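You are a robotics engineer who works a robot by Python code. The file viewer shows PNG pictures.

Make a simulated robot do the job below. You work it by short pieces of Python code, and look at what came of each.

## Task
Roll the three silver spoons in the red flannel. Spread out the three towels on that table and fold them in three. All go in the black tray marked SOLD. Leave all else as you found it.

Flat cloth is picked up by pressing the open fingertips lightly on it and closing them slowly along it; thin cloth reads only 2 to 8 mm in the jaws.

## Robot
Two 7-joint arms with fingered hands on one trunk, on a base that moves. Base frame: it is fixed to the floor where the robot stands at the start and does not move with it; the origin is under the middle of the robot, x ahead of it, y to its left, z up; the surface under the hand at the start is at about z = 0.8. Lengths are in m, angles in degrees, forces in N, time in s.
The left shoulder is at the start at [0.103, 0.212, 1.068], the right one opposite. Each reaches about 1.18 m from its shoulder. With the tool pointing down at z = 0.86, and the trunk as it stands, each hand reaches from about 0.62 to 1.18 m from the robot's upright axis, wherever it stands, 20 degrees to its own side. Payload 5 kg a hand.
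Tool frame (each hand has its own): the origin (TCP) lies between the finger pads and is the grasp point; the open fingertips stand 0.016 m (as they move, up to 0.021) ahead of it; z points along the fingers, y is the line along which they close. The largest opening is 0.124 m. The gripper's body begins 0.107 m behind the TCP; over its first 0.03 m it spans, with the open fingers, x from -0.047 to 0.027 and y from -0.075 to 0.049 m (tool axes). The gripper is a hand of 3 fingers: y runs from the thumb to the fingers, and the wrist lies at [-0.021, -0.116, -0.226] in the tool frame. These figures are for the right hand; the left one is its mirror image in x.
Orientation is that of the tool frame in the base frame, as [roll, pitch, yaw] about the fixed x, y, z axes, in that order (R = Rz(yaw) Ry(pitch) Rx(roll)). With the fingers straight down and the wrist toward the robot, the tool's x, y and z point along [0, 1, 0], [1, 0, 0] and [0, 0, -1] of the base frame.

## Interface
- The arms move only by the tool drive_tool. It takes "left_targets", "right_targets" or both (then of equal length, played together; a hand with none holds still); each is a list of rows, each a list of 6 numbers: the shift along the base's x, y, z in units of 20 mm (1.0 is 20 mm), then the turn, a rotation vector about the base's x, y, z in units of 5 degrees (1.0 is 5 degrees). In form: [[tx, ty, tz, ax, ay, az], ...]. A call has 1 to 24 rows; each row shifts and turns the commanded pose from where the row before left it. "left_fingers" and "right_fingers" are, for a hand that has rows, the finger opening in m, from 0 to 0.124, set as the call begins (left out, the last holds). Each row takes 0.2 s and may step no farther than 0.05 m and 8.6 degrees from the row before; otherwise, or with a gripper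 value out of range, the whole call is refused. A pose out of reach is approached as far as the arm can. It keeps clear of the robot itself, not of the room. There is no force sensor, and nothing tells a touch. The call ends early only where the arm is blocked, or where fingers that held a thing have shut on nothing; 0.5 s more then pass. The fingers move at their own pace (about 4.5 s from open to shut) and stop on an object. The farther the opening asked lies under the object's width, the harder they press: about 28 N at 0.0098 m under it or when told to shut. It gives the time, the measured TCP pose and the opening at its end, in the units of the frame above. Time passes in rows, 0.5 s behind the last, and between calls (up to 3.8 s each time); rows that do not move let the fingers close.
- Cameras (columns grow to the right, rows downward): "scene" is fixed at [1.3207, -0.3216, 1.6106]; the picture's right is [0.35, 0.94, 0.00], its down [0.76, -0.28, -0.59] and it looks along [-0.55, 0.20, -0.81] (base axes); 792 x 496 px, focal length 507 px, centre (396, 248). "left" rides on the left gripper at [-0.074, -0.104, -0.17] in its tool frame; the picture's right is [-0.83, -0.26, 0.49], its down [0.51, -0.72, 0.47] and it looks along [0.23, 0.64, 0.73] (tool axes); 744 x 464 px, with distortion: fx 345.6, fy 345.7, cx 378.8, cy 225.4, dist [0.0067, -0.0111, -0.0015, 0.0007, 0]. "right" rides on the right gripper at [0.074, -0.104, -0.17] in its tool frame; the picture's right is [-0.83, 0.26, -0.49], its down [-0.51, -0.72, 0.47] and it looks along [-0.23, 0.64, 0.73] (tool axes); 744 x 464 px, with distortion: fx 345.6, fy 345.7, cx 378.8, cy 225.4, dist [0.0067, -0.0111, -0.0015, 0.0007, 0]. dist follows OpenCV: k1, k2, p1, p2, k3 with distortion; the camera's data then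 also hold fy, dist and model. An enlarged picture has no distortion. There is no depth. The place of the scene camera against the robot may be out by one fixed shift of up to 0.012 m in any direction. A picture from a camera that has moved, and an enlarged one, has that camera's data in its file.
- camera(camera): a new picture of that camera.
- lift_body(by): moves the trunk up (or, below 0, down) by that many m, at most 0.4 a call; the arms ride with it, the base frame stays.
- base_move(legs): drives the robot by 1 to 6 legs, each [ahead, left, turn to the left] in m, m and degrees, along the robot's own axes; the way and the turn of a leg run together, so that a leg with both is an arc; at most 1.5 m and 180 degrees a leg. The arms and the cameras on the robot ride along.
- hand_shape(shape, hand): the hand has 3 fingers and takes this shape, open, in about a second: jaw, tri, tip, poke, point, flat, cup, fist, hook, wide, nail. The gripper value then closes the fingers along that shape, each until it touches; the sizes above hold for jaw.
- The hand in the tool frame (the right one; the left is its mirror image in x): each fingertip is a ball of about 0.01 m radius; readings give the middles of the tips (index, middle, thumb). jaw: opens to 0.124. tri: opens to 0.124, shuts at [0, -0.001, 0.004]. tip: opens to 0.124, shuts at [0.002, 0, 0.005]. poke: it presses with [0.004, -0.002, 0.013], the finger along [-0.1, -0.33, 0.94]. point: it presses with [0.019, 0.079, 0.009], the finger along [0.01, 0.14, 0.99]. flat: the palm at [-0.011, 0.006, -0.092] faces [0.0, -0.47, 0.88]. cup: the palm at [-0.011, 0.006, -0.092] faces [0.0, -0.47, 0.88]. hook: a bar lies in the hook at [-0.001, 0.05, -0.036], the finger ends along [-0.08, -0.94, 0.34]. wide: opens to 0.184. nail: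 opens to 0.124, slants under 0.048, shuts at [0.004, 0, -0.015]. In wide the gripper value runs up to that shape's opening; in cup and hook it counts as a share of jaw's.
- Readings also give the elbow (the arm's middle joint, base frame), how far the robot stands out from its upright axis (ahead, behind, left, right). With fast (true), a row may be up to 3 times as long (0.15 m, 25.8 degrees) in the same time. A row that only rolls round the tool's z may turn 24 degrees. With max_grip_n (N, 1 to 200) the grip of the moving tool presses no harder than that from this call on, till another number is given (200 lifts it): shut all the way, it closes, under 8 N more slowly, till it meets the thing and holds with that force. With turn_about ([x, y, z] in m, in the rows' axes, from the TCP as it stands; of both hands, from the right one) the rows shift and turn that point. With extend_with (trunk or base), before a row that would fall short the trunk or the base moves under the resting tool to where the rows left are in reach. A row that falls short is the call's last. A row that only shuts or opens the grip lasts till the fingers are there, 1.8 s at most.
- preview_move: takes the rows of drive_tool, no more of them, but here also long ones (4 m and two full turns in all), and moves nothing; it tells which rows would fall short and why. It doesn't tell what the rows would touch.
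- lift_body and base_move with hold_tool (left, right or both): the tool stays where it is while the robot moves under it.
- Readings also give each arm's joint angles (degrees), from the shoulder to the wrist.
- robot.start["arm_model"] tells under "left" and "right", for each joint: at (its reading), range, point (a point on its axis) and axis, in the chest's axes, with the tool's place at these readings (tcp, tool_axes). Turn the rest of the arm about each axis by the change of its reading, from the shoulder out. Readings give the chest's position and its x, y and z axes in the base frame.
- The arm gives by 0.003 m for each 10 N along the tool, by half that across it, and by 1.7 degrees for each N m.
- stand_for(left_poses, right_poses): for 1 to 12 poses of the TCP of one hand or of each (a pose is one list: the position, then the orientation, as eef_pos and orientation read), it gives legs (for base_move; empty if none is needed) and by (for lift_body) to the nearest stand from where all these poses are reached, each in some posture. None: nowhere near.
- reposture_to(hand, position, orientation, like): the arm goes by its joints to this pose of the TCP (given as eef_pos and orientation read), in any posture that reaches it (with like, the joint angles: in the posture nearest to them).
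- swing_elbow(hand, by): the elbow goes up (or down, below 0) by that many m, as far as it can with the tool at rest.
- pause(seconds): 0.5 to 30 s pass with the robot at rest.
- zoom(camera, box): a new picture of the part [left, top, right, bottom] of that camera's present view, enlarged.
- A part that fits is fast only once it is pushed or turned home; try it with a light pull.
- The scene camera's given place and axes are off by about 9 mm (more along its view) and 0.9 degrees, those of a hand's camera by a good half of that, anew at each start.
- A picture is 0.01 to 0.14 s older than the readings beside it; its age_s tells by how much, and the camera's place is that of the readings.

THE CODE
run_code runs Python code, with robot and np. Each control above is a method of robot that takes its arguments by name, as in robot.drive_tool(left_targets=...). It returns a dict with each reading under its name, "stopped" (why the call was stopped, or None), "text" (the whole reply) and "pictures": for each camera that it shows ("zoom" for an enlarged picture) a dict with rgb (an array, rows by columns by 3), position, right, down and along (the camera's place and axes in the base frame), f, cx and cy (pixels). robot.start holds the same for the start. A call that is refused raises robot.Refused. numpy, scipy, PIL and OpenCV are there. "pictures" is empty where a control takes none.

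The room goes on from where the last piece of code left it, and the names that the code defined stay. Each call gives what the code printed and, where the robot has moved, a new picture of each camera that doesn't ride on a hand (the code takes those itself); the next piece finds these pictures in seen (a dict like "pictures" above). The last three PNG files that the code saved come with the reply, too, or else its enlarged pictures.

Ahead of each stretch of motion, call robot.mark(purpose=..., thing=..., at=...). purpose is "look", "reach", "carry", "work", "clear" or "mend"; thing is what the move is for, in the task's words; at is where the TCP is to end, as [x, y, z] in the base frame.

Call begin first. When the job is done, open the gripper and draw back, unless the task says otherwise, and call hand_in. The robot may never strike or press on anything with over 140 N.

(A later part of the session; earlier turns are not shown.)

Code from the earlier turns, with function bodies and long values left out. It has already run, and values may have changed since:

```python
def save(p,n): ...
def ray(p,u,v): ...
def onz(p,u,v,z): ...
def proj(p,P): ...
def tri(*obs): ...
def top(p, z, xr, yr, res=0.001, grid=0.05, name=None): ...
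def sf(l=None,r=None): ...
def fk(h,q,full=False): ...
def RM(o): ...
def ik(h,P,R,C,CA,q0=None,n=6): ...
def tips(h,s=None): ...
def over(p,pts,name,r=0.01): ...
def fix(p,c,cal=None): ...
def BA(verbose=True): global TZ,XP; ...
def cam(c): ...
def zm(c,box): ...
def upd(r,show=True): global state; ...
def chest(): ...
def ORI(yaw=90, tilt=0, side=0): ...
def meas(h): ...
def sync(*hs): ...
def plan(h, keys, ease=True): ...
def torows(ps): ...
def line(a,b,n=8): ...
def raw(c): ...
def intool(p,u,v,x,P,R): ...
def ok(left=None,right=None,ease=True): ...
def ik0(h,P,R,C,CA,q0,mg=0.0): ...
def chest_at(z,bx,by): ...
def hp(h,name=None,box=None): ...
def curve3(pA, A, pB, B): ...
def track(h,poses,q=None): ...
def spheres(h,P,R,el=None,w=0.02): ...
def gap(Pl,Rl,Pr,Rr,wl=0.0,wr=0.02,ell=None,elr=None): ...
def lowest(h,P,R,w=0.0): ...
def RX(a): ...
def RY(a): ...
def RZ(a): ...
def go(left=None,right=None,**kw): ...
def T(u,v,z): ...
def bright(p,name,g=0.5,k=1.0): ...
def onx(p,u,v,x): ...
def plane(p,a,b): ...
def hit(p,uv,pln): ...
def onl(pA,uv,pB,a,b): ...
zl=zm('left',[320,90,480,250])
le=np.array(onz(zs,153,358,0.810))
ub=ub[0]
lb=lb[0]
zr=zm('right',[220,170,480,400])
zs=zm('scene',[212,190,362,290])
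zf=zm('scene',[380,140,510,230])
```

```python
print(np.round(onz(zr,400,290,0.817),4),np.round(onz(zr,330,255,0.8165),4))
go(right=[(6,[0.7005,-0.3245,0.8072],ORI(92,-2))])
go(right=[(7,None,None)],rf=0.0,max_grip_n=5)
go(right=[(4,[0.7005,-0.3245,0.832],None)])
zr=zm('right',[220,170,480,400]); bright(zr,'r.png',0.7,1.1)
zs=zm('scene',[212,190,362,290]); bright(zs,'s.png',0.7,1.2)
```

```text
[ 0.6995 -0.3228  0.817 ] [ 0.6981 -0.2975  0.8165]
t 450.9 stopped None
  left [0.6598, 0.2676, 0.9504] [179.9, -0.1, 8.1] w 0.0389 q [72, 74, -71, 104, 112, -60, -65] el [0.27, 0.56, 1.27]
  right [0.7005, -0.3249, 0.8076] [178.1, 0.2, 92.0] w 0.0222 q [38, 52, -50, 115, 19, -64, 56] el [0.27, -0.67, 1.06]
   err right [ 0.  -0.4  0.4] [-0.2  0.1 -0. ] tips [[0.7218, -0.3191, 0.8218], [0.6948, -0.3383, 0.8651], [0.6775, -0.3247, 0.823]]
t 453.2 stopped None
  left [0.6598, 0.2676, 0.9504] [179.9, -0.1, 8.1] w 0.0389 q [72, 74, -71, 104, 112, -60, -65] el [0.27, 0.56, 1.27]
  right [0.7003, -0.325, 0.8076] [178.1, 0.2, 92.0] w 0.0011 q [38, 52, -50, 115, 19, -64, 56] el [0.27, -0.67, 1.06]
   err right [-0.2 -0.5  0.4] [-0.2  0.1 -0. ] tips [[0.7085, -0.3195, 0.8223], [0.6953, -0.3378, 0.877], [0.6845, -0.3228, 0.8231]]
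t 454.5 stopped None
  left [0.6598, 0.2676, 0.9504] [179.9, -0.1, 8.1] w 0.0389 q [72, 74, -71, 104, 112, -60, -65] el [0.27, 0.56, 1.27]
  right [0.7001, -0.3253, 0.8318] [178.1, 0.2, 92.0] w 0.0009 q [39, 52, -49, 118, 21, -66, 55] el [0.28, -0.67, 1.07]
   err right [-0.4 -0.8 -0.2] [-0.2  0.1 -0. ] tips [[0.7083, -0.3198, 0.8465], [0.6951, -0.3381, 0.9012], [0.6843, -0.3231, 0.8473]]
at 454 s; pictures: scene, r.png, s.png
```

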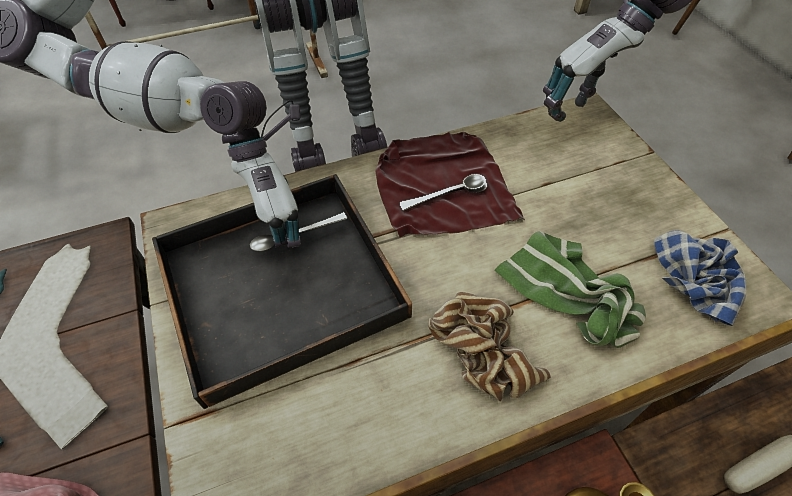

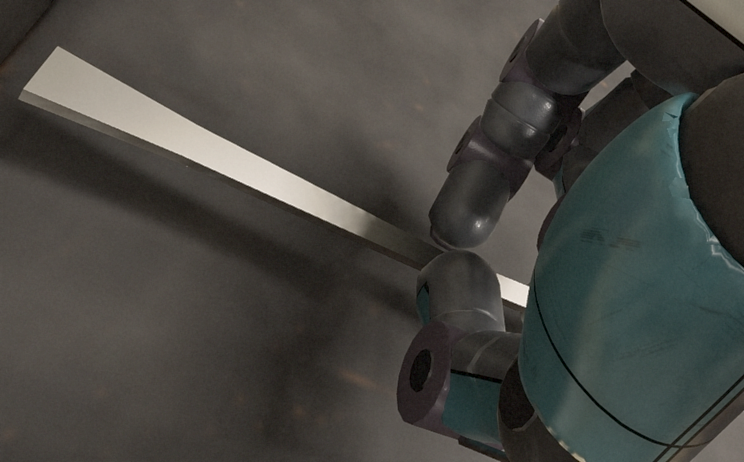

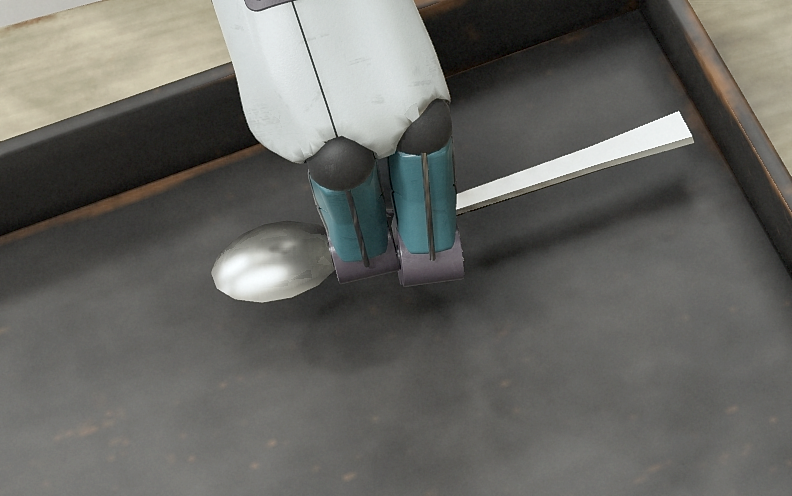

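```python
robot.mark(purpose='carry',thing='silver spoon',at=[0.705,-0.019,0.82])
go(right=[(4,[0.702,-0.31,0.884],None),(15,[0.706,-0.04,0.878],ORI(88,-2)),(19,[0.706,-0.019,0.842],None)])
zr=zm('right',[160,130,480,400]); bright(zr,'r.png',0.7,1.1)
zs=zm('scene',[380,140,510,230]); bright(zs,'s.png',0.7,1.2)
zl=zm('left',[310,80,470,240]); bright(zl,'l.png',0.7,1.1)
```

```text
t 458.7 stopped None
  left [0.6599, 0.2676, 0.9503] [179.9, -0.1, 8.1] w 0.0389 q [71, 74, -71, 103, 112, -60, -65] el [0.27, 0.56, 1.27]
  right [0.7059, -0.0189, 0.8424] [178.1, 0.2, 88.2] w 0.0007 q [49, 18, -62, 107, 4, -90, 65] el [0.4, -0.43, 0.97]
   err right [-0.1  0.1  0.4] [-0.2  0.1  0.2] tips [[0.7145, -0.0139, 0.8571], [0.7001, -0.0314, 0.9118], [0.6903, -0.0157, 0.8579]]
at 459 s; pictures: scene, r.png, s.png, l.png
```

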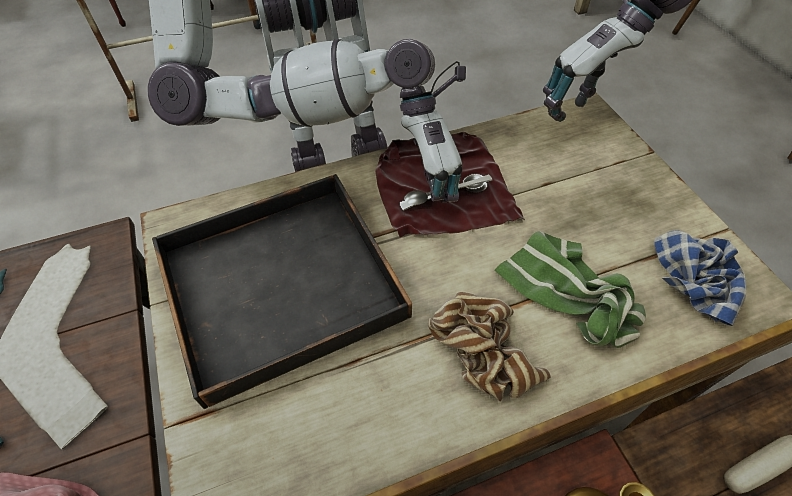

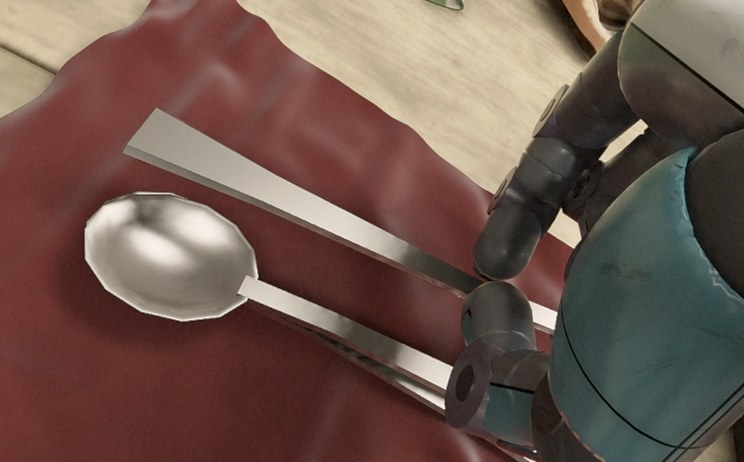

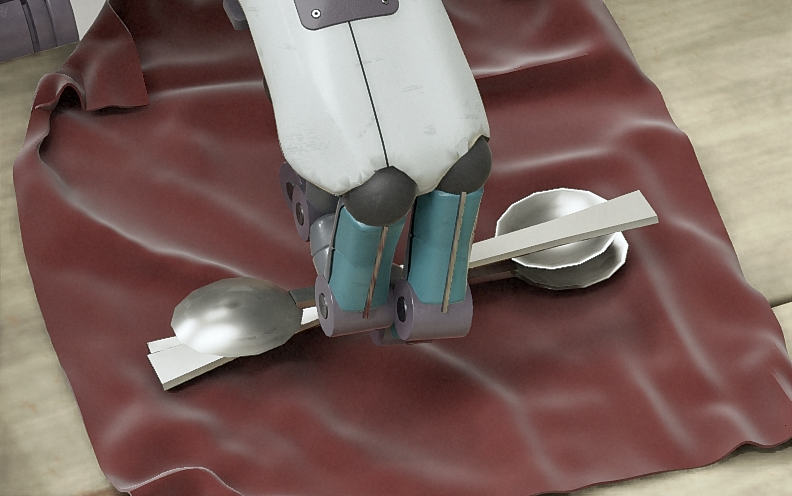

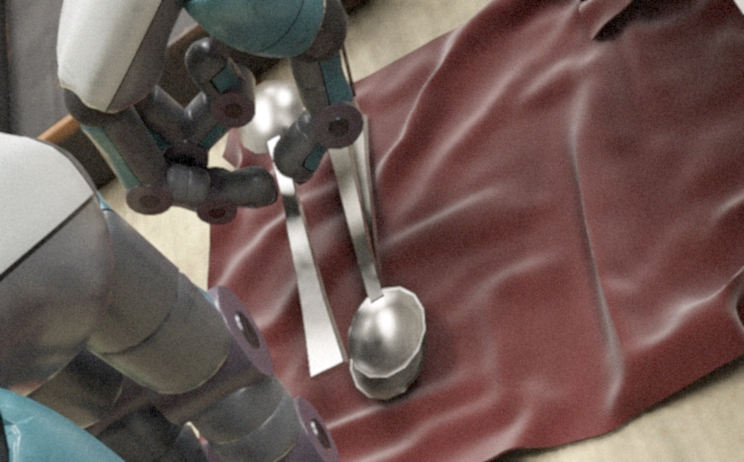

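```python
e=tri((zr,140,128),(zs,648,202),(zl,327,368)); b=tri((zs,236,316),(zl,268,115)); u=tri((zr,171,256),(zs,557,228),(zl,387,330)); print(e,b,u)
print('pair handle',onl(zr,(430,370),zs,(500,245),(400,272)) if False else onl(zr,(400,355),zl,(375,292),(345,170)))
```

```text
(array([0.6965, 0.0987, 0.8467]), [0.0013, 0.0007, 0.001]) (array([ 0.7014, -0.0669,  0.8527]), [0.0003, 0.0003]) (array([0.677 , 0.0739, 0.8237]), [0.0019, 0.0011, 0.0014])
pair handle [0.6662 0.0101 0.8585]
at 459 s; pictures: none, as the robot has not moved
```

```python
go(right=[(6,[0.7075,-0.0195,0.8195],ORI(85,-2))],show=False)
robot.mark(purpose='clear',thing='silver spoon',at=[0.72,-0.06,0.90])
go(right=[(5,None,None),(9,[0.712,-0.022,0.868],None),(14,[0.725,-0.07,0.90],ORI(118))],rf=0.014,show=False)
r=robot.hand_shape(shape='jaw',hand='right'); upd(r,False); sync('right')
zs=zm('scene',[370,120,540,240]); bright(zs,'s.png',0.7,1.2)
zl=zm('left',[320,40,560,270]); bright(zl,'l.png',0.7,1.1)
top(zs,0.81,(0.60,0.82),(-0.15,0.17),res=0.0004,grid=0.02,name='t1.png')
```

```text
at 466 s; pictures: scene, s.png, l.png, t1.png
```

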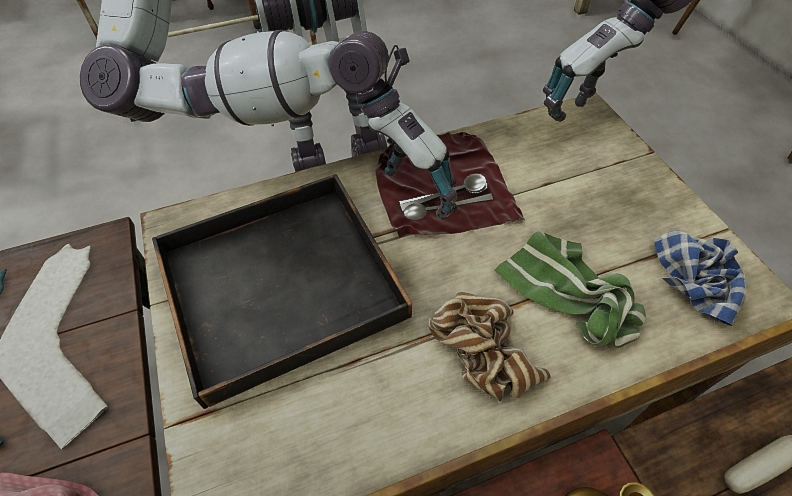

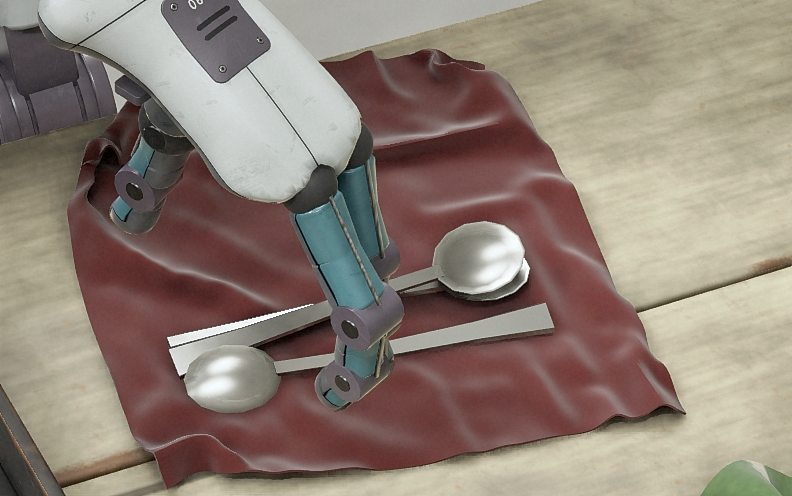

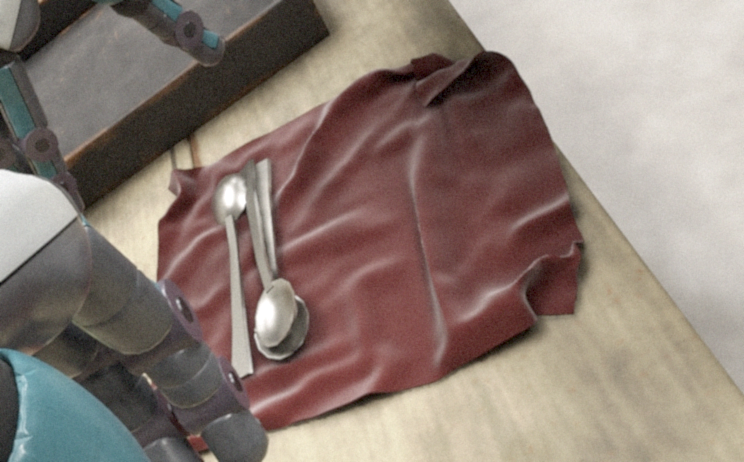

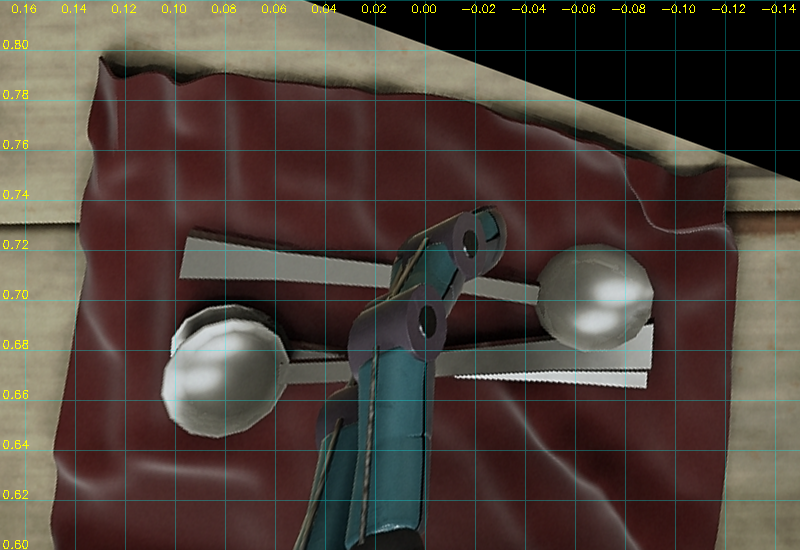

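```python
robot.mark(purpose='reach',thing='red flannel',at=[0.744,-0.085,0.819])
go(left=[(16,[0.768,0.101,0.85],ORI(-4))],right=[(16,[0.744,-0.084,0.852],ORI(169))],lf=0.04,rf=0.04)
tl=np.array(tips('left')); tr=np.array(tips('right'))
ptsR=[[p[0],p[1],0.806] for p in tr]; ptsL=[[p[0],p[1],0.806] for p in tl]
pl=zm('left',[280,160,560,420]); pr=zm('right',[180,160,460,420]); ps=zm('scene',[370,140,550,260])
over(pl,ptsL,'l.png'); over(pr,ptsR,'r.png'); over(ps,ptsL+ptsR,'s.png')
```

```text
t 469.4 stopped None
  left [0.7679, 0.0985, 0.8508] [-179.9, 0.1, -3.9] w 0.0389 q [74, 48, -77, 84, 106, -62, -70] el [0.43, 0.44, 1.18]
  right [0.7436, -0.0843, 0.8526] [-179.9, 0.0, 169.0] w 0.0396 q [64, 32, -65, 94, 74, -60, -30] el [0.45, -0.54, 1.08]
   err left [-0.1 -2.5  0.8] [0.1 0.1 0.1] tips [[0.7582, 0.0694, 0.8464], [0.7818, 0.0676, 0.8455], [0.7699, 0.1292, 0.848]]
   err right [-0.4 -0.3  0.6] [-0.1  0.  -0. ] tips [[0.7402, -0.0529, 0.8479], [0.7643, -0.0593, 0.8474], [0.7368, -0.1149, 0.8491]]
at 469 s; pictures: scene, l.png, r.png, s.png
```

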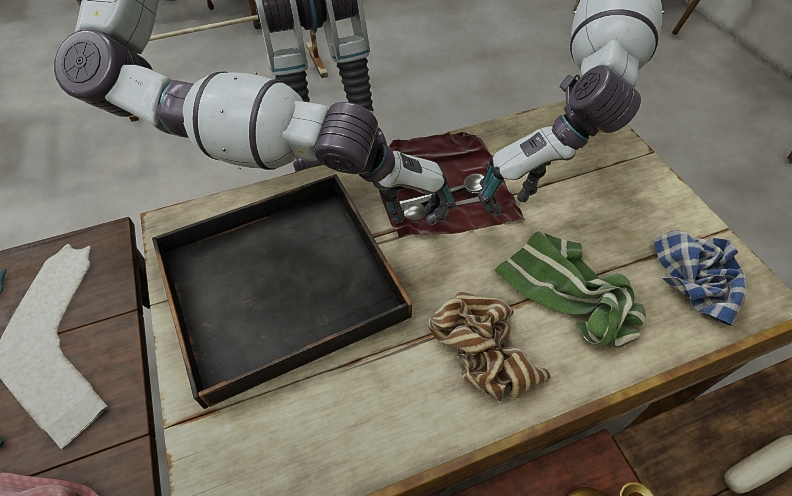

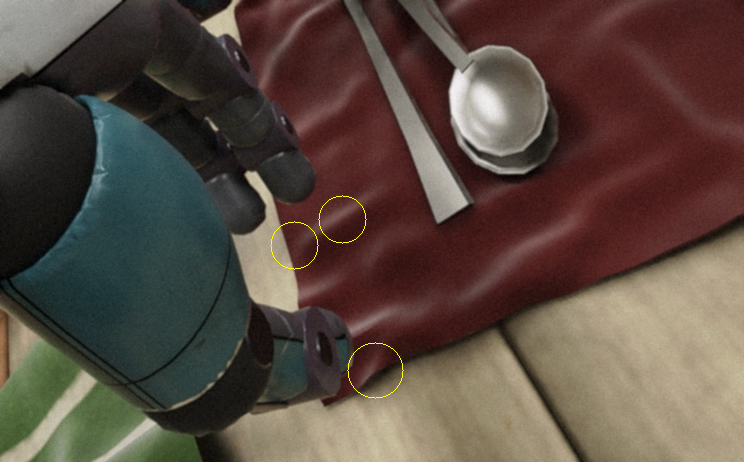

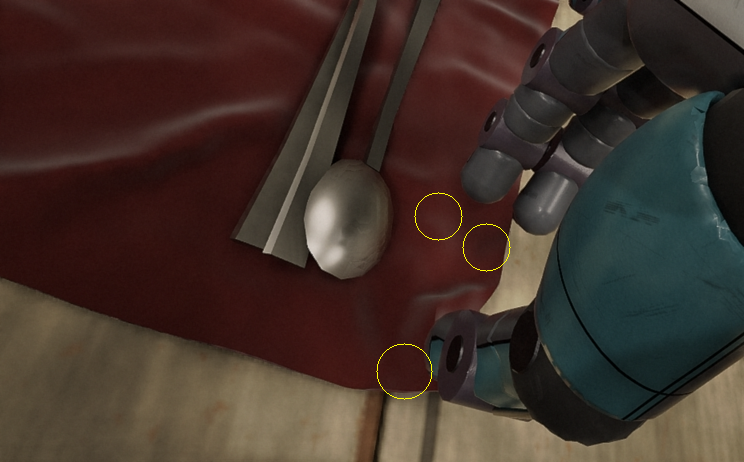

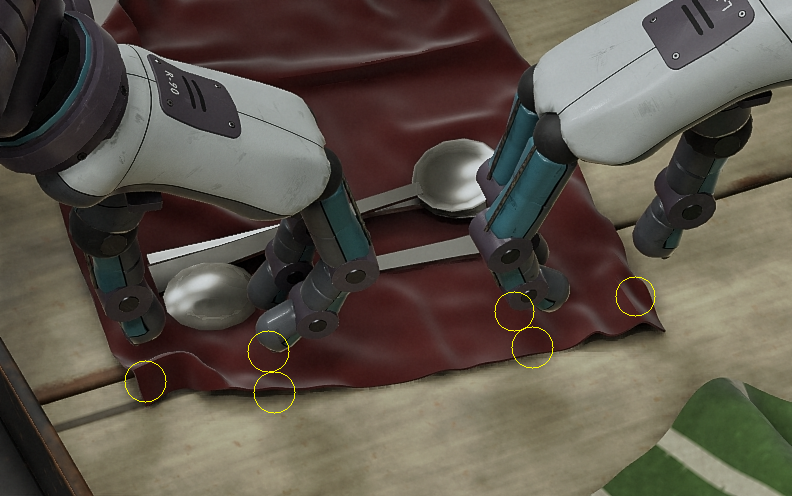

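```python
go(left=[(5,[0.767,0.096,0.8145],ORI(-4,-1.5))],right=[(5,[0.746,-0.085,0.8183],ORI(169,-1.5))],show=False)
robot.mark(purpose='work',thing='red flannel',at=[0.79,0.088,0.835])
go(left=[(8,[0.7665,0.087,0.815],None),(10,None,None),(16,[0.79,0.088,0.833],ORI(0))],right=[(8,[0.7475,-0.077,0.819],None),(10,None,None),(16,[0.787,-0.079,0.836],ORI(176))],lf=0.0,rf=0.0,max_grip_n=15)
pl=zm('left',[280,100,620,420]); pr=zm('right',[120,100,460,420]); ps=zm('scene',[370,120,570,260])
bright(pl,'l.png',0.7,1.1); bright(pr,'r.png',0.7,1.1); bright(ps,'s.png',0.7,1.2)
```

```text
t 476.7 stopped None
  left [0.7898, 0.0848, 0.834] [179.8, -0.1, -0.3] w 0.0 q [74, 45, -77, 81, 105, -59, -68] el [0.44, 0.42, 1.17]
  right [0.7868, -0.079, 0.8369] [-180.0, -0.2, 176.1] w 0.0 q [66, 27, -65, 82, 82, -62, -45] el [0.48, -0.5, 1.08]
   err left [-0.2 -3.2  1. ] [-0.2 -0.1 -0.3] tips [[0.7819, 0.0806, 0.8284], [0.8049, 0.0831, 0.8287], [0.7906, 0.0962, 0.8296]]
   err right [-0.2  0.   0.9] [0.  0.2 0.1] tips [[0.7776, -0.0762, 0.8316], [0.8034, -0.0742, 0.8316], [0.7896, -0.0883, 0.8334]]
at 477 s; pictures: scene, l.png, r.png, s.png
```

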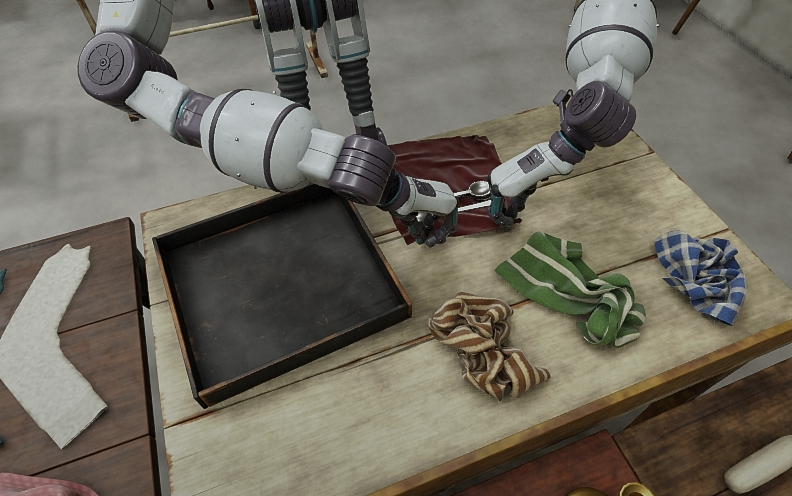

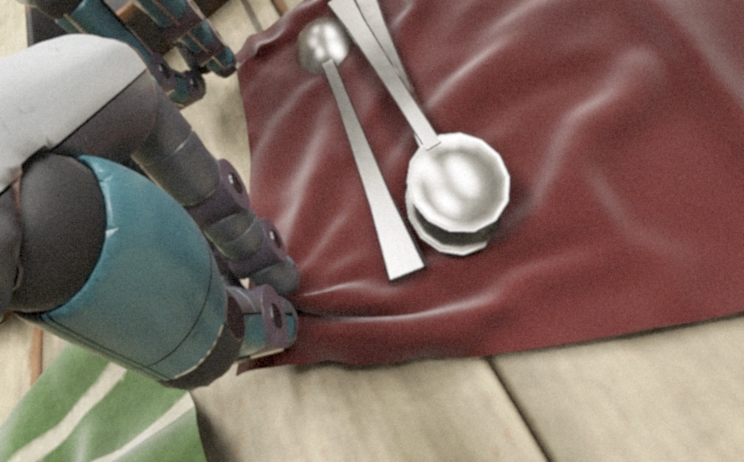

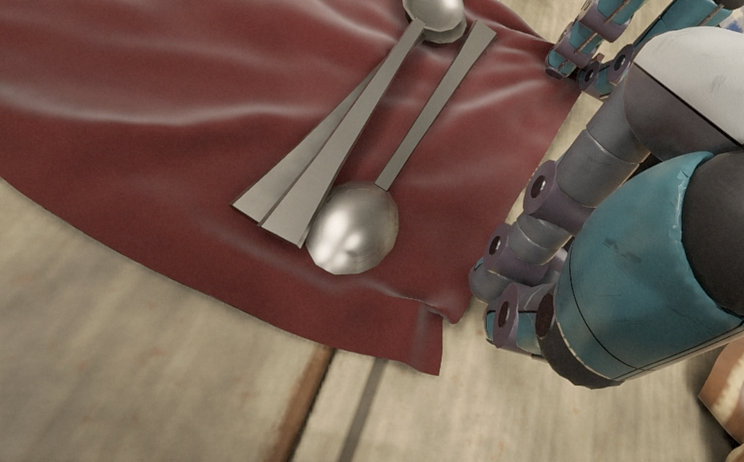

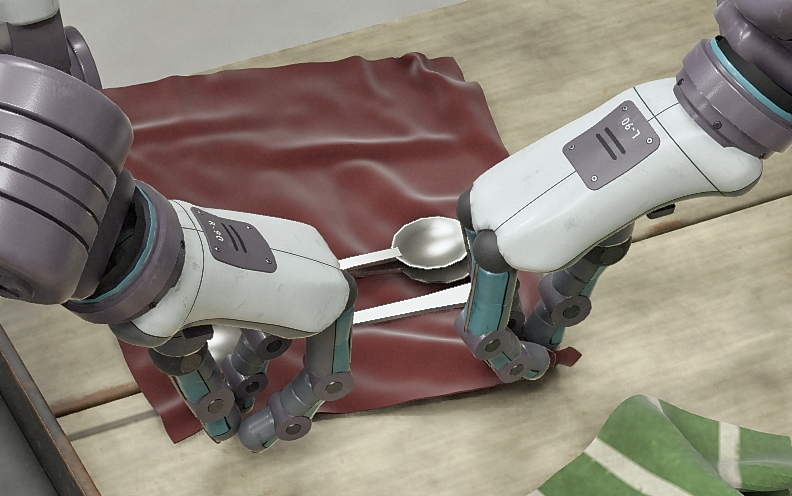

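```python
print([np.round(onz(pr,*uv,0.806),3) for uv in [(438,375),(457,322),(500,235),(545,150),(325,347),(398,225)]])
top(pr,0.807,(0.62,0.84),(-0.15,0.15),res=0.0004,grid=0.02,name='t1.png')
```

```text
[array([ 0.775, -0.111,  0.806]), array([ 0.776, -0.087,  0.806]), array([ 0.786, -0.036,  0.806]), array([0.8  , 0.034, 0.806]), array([ 0.728, -0.117,  0.806]), array([ 0.736, -0.056,  0.806])]
at 477 s; pictures: t1.png
```

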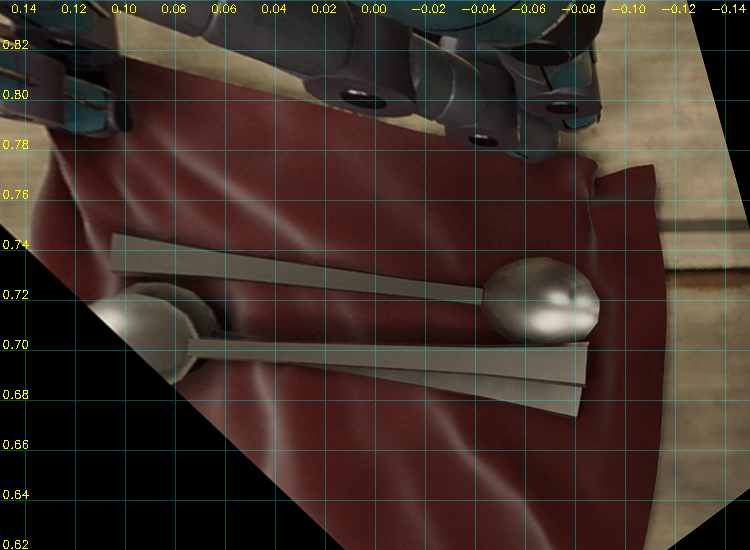

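```python
robot.mark(purpose='mend',thing='red flannel',at=[0.759,-0.078,0.816])
go(right=[(7,[0.7595,-0.0775,0.84],ORI(175,-2)),(11,[0.759,-0.0775,0.8158],None)],rf=0.042)
pr=zm('right',[200,160,480,420]); bright(pr,'r.png',0.7,1.1)
```

```text
t 479.9 stopped None
  left [0.7889, 0.0851, 0.8336] [179.8, -0.1, -0.3] w 0.0 q [74, 45, -77, 81, 105, -59, -68] el [0.44, 0.42, 1.17]
  right [0.7595, -0.0775, 0.8211] [178.5, 0.1, 175.1] w 0.0431 q [64, 29, -66, 86, 80, -59, -43] el [0.46, -0.52, 1.07]
   err right [0.5 0.  5.3] [-0.5 -0.1  0.1] tips [[0.7534, -0.0473, 0.8167], [0.7781, -0.0484, 0.8172], [0.757, -0.109, 0.817]]
at 480 s; pictures: scene, r.png
```

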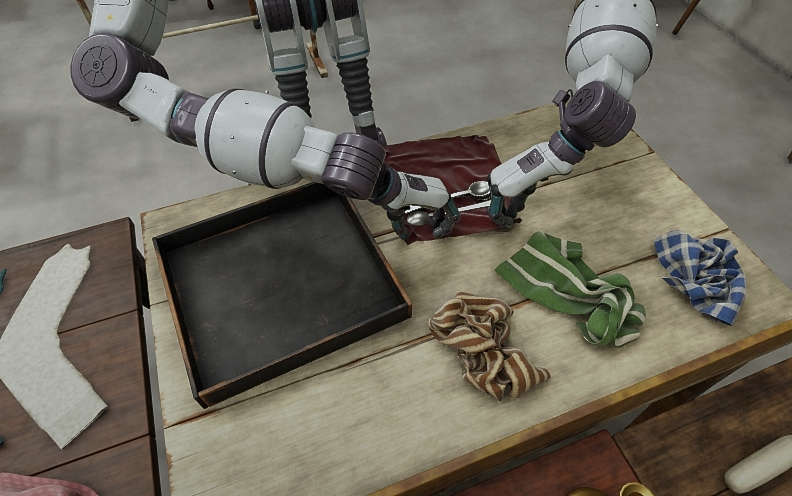

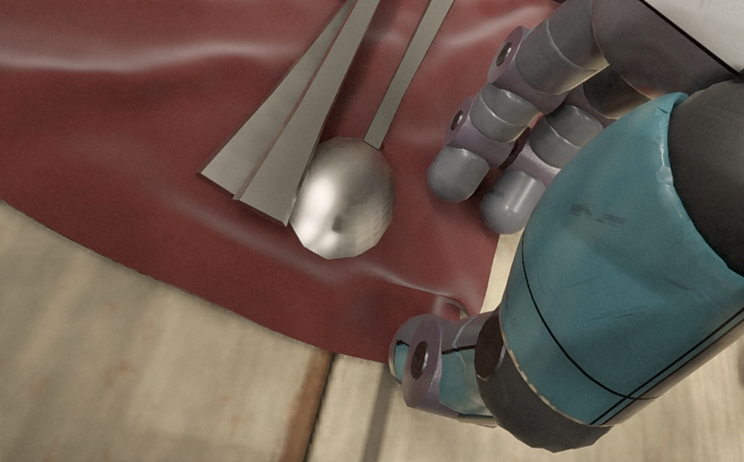

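```python
go(right=[(1,[0.759,-0.0765,0.8195],None),(9,[0.7605,-0.0615,0.8198],None),(12,None,None)],rf=0.0,max_grip_n=20)
pr=zm('right',[200,160,480,420]); bright(pr,'r.png',0.7,1.1)
ps=zm('scene',[385,195,475,260]); bright(ps,'s.png',0.7,1.3)
```

```text
t 482.4 stopped None
  left [0.7897, 0.085, 0.8341] [179.8, -0.1, -0.3] w 0.0 q [74, 45, -77, 81, 105, -59, -68] el [0.44, 0.42, 1.17]
  right [0.7606, -0.062, 0.8197] [178.2, -0.3, 175.1] w 0.0084 q [64, 28, -66, 85, 80, -59, -43] el [0.47, -0.5, 1.07]
   err right [ 0.1 -0.5 -0.1] [-0.2  0.3  0.1] tips [[0.7528, -0.0492, 0.8166], [0.7767, -0.0534, 0.8165], [0.7596, -0.068, 0.8189]]
at 482 s; pictures: scene, r.png, s.png
```

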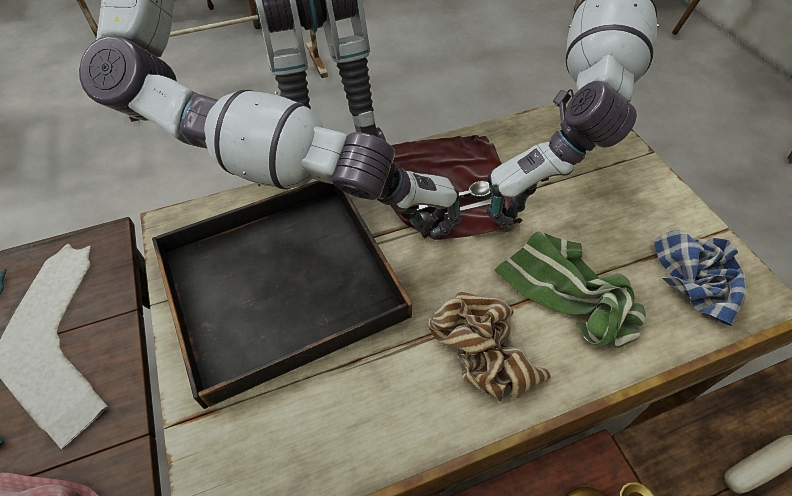

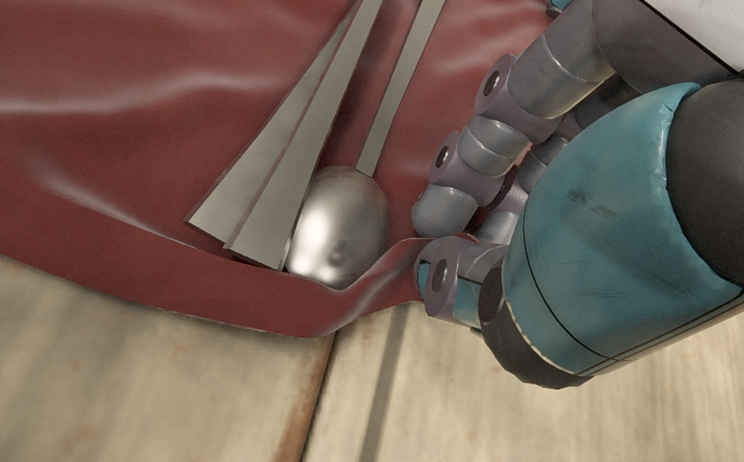

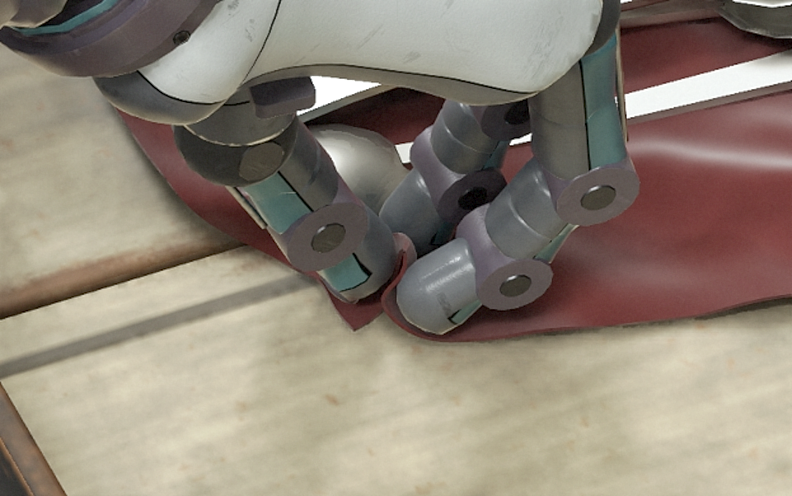

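```python
robot.mark(purpose='work',thing='red flannel',at=[0.69,0.088,0.85])
L=[(5,[0.792,0.089,0.832],None),(9,[0.768,0.089,0.856],RY(-18)@ORI(0)),(13,[0.728,0.089,0.861],RY(-36)@ORI(0)),(18,[0.690,0.089,0.851],RY(-50)@ORI(0))]
R=[(5,[0.79,-0.066,0.830],ORI(179)),(9,[0.77,-0.067,0.848],RY(-18)@ORI(180)),(13,[0.732,-0.067,0.853],RY(-36)@ORI(180)),(18,[0.695,-0.067,0.845],RY(-50)@ORI(180))]
print(gap(np.array(L[-1][1]),L[-1][2],np.array(R[-1][1]),R[-1][2],0.04,0.04))
go(left=L,right=R)
pl=zm('left',[280,100,620,420]); pr=zm('right',[120,100,460,420]); ps=zm('scene',[370,120,570,260])
bright(pl,'l.png',0.7,1.1); bright(pr,'r.png',0.7,1.1); bright(ps,'s.png',0.7,1.2)
```

```text
0.005
t 486.5 stopped None
  left [0.6894, 0.0864, 0.8519] [-179.7, -49.9, -0.3] w 0.0 q [44, 64, -64, 119, 28, -19, -35] el [0.26, 0.53, 1.14]
  right [0.6956, -0.0668, 0.8456] [-179.7, 49.8, -179.6] w 0.007 q [44, 37, -64, 116, 14, -40, -30] el [0.33, -0.58, 1.0]
   err left [-0.6 -2.6  0.9] [ 0.2  0.1 -0.1] tips [[0.6886, 0.0822, 0.8422], [0.7032, 0.0848, 0.86], [0.6932, 0.0978, 0.8496]]
   err right [0.6 0.2 0.6] [-0.2  0.2  0.2] tips [[0.6936, -0.0558, 0.8374], [0.707, -0.0576, 0.8544], [0.6959, -0.0735, 0.8441]]
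at 487 s; pictures: scene, l.png, r.png, s.png
```

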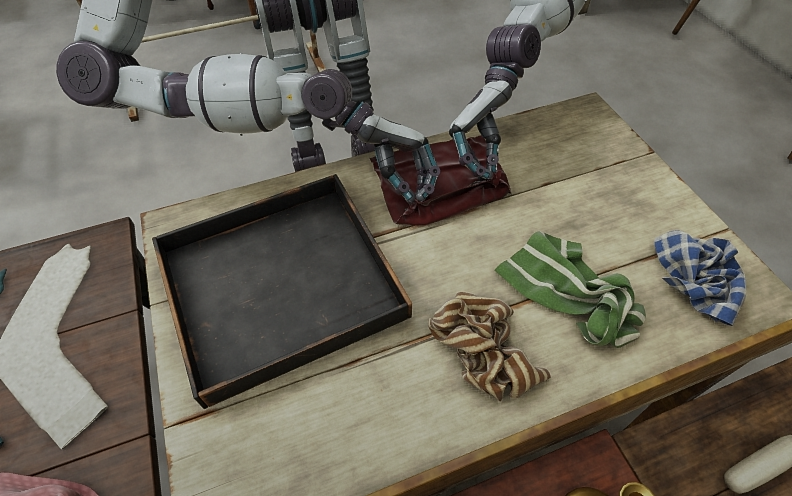

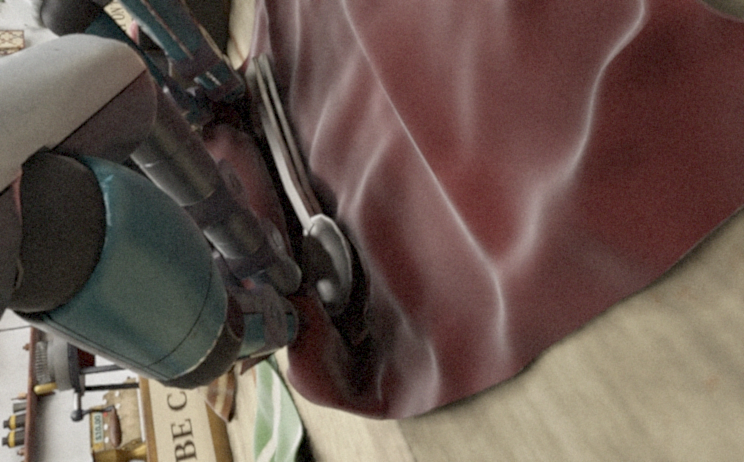

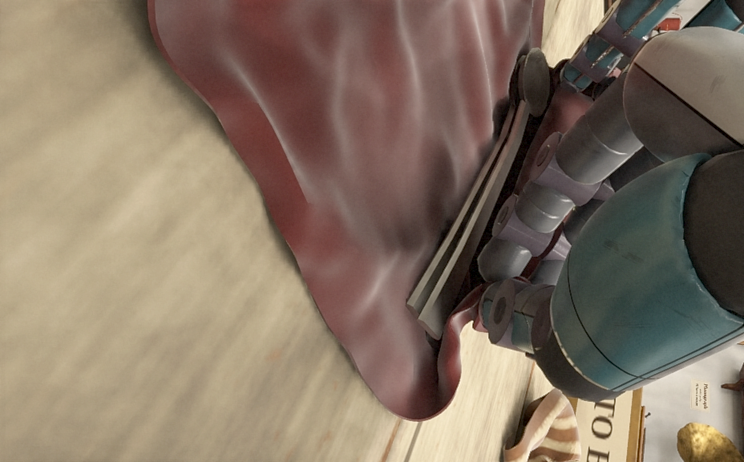

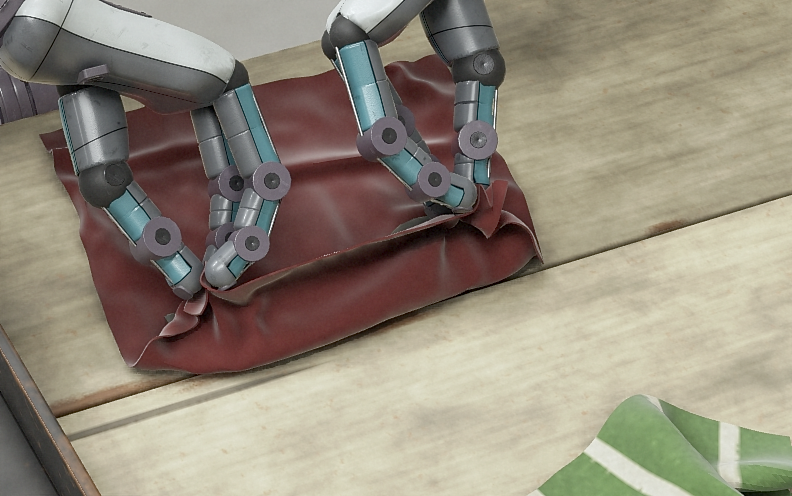

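```python
print('bowl',tri((pl,328,262),(pr,535,82)))
print('ends',tri((pl,258,57),(pr,413,305)),tri((pl,256,57),(pr,430,330)))
print('fold far', [np.round(onz(ps,*uv,0.808),3) for uv in [(135,368),(230,372),(380,322),(540,265)]])
print('near corners',[np.round(onz(ps,*uv,0.804),3) for uv in [(42,135),(450,62),(280,80)]])
```

```text
bowl (array([0.6924, 0.0745, 0.819 ]), [0.0024, 0.0024])
ends (array([ 0.686 , -0.084 ,  0.8098]), [0.0003, 0.0003]) (array([ 0.6912, -0.0894,  0.8134]), [0.0042, 0.0042])
fold far [array([ 0.717, -0.114,  0.808]), array([ 0.738, -0.065,  0.808]), array([0.733, 0.03 , 0.808]), array([0.726, 0.136, 0.808])]
near corners [array([ 0.517, -0.104,  0.804]), array([0.545, 0.164, 0.804]), array([0.523, 0.055, 0.804])]
at 487 s; pictures: none, as the robot has not moved
```

```python
go(left=[(4,[0.677,0.090,0.848],RY(-56)@ORI(0))],right=[(4,[0.679,-0.068,0.84],RY(-56)@ORI(180))],show=False)
robot.mark(purpose='clear',thing='red flannel',at=[0.62,0.125,0.90])
go(left=[(7,[0.677,0.101,0.848],None),(9,None,None),(13,[0.655,0.108,0.885],RY(-42)@ORI(0)),(20,[0.575,0.135,0.88],ORI(0))],right=[(7,[0.679,-0.08,0.84],None),(9,None,None),(13,[0.657,-0.085,0.88],RY(-42)@ORI(180)),(20,[0.555,-0.08,0.882],ORI(178))],lf=0.04,rf=0.04)
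pl=cam('left'); pr=cam('right'); ps=zm('scene',[350,100,570,250])
bright(pl,'l.png',0.7,1.1); bright(ps,'s.png',0.7,1.2)
top(ps,0.81,(0.48,0.80),(-0.16,0.20),res=0.0005,grid=0.02,name='t1.png')
```

```text
t 492.3 stopped None
  left [0.5744, 0.132, 0.881] [-179.9, 0.0, -0.1] w 0.0392 q [67, 69, -77, 117, 98, -51, -55] el [0.29, 0.55, 1.23]
  right [0.555, -0.0796, 0.883] [-179.8, 0.0, 178.3] w 0.0389 q [55, 40, -64, 121, 66, -65, -21] el [0.39, -0.59, 1.06]
   err left [-0.6 -3.   1. ] [ 0.1 -0.  -0.1] tips [[0.5663, 0.1015, 0.8757], [0.5884, 0.1017, 0.8757], [0.5744, 0.1637, 0.8783]]
   err right [0.  0.4 1. ] [-0.2  0.   0.3] tips [[0.5478, -0.0488, 0.8776], [0.5715, -0.0506, 0.8776], [0.5542, -0.1107, 0.8798]]
at 492 s; pictures: scene, l.png, s.png, t1.png
```

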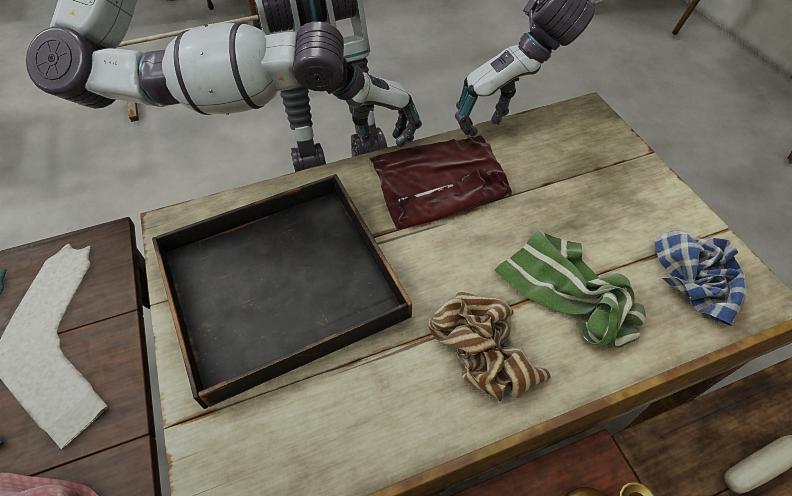

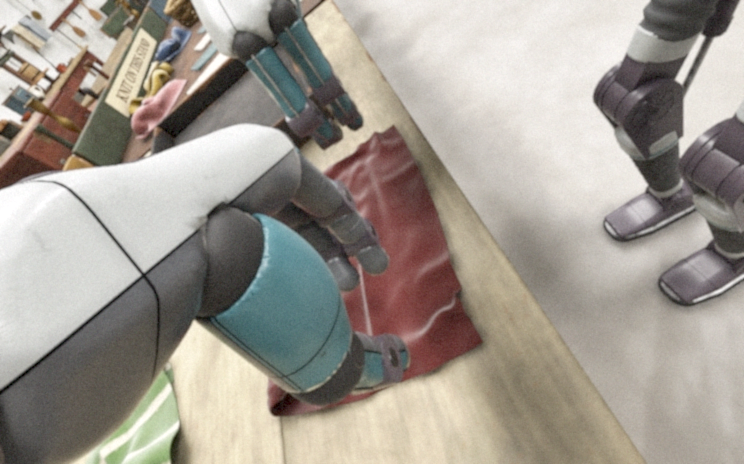

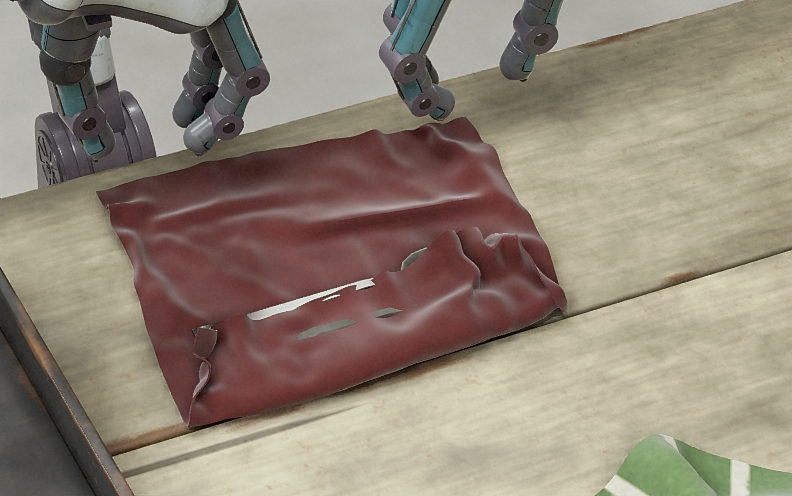

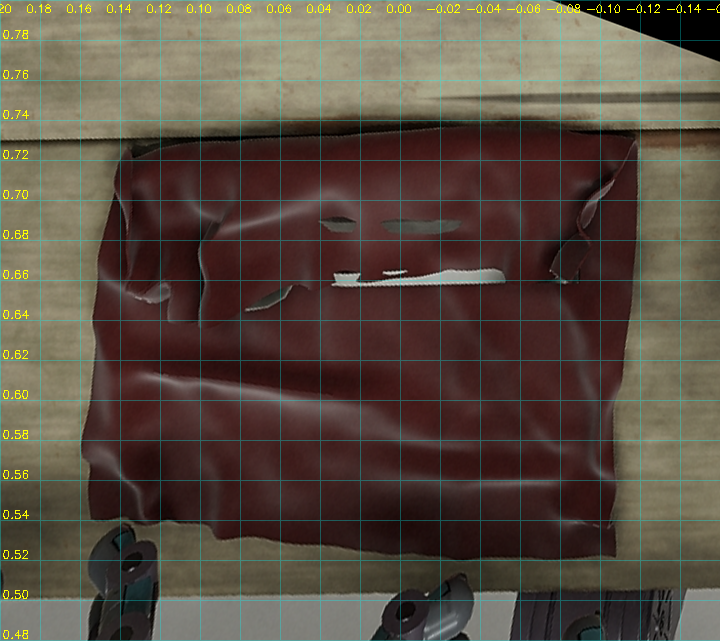

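```python
robot.mark(purpose='reach',thing='red flannel',at=[0.537,-0.073,0.818])
go(left=[(4,[0.557,0.123,0.84],ORI(-5,-1.5)),(8,[0.556,0.122,0.8148],None)],right=[(4,[0.538,-0.073,0.843],ORI(178,-1.5)),(8,[0.537,-0.073,0.8185],None)])
pl=zm('left',[280,160,560,420]); pr=zm('right',[180,160,460,420])
bright(pl,'l.png',0.7,1.1); bright(pr,'r.png',0.7,1.1)
```

```text
t 494.3 stopped None
  left [0.5555, 0.119, 0.817] [178.7, 0.0, -4.9] w 0.0396 q [63, 66, -80, 113, 99, -48, -64] el [0.3, 0.53, 1.2]
  right [0.5372, -0.0724, 0.8199] [178.6, 0.0, 178.3] w 0.0392 q [50, 40, -66, 118, 63, -59, -25] el [0.36, -0.59, 1.03]
   err left [-0.5 -3.   2.2] [ 0.2 -0.   0.1] tips [[0.5449, 0.0892, 0.8125], [0.567, 0.0875, 0.8125], [0.5581, 0.1505, 0.8135]]
   err right [0.2 0.6 1.4] [-0.1  0.   0.3] tips [[0.53, -0.0415, 0.8153], [0.5537, -0.0433, 0.8153], [0.5364, -0.1034, 0.8158]]
at 494 s; pictures: scene, l.png, r.png
```

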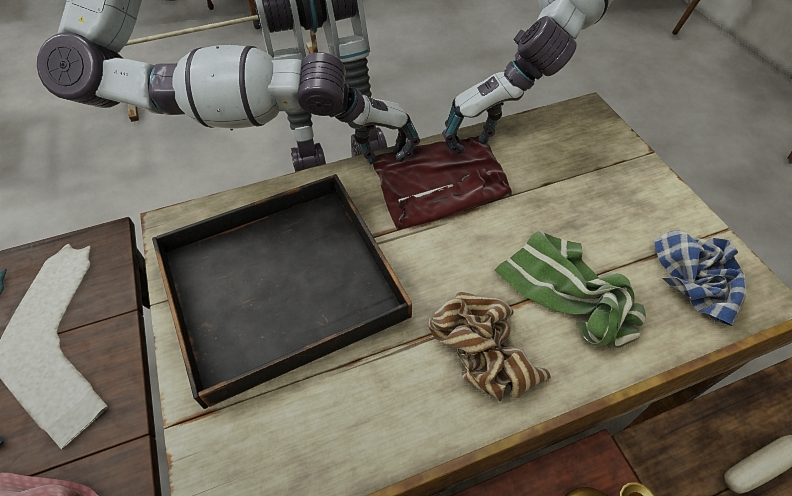

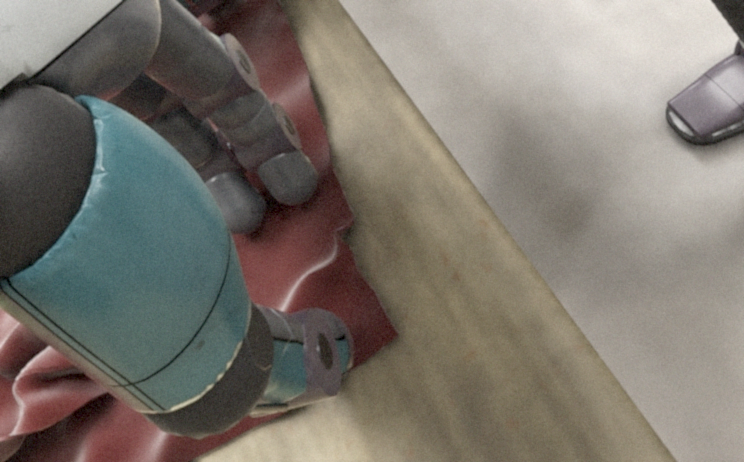

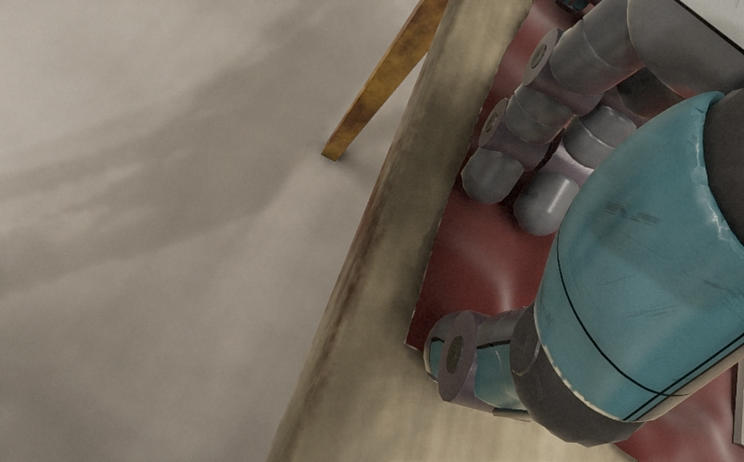

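```python
robot.mark(purpose='work',thing='red flannel',at=[0.575,0.108,0.87])
go(left=[(8,[0.5548,0.107,0.8152],None),(11,None,None),(16,[0.572,0.107,0.868],RY(10)@ORI(-2))],right=[(8,[0.5375,-0.058,0.8188],None),(11,None,None),(16,[0.556,-0.059,0.868],RY(10)@ORI(180))],lf=0.0,rf=0.0,max_grip_n=20)
ps=zm('scene',[350,90,570,240]); bright(ps,'s.png',0.7,1.2)
```

```text
t 498.2 stopped None
  left [0.5712, 0.1048, 0.8695] [179.7, 9.9, -2.1] w 0.0 q [69, 63, -79, 111, 104, -58, -54] el [0.33, 0.52, 1.2]
  right [0.556, -0.0588, 0.8688] [-179.9, -10.1, 179.9] w 0.0 q [56, 35, -64, 112, 76, -68, -24] el [0.41, -0.56, 1.05]
   err left [-0.8 -2.2  1.5] [ 0.  -0.1 -0.1] tips [[0.5633, 0.0974, 0.8655], [0.5866, 0.1019, 0.8624], [0.573, 0.1162, 0.865]]
   err right [0.  0.2 0.8] [-0.1  0.1 -0.1] tips [[0.5474, -0.057, 0.8664], [0.5704, -0.0527, 0.8595], [0.5603, -0.0682, 0.8638]]
at 498 s; pictures: scene, s.png
```

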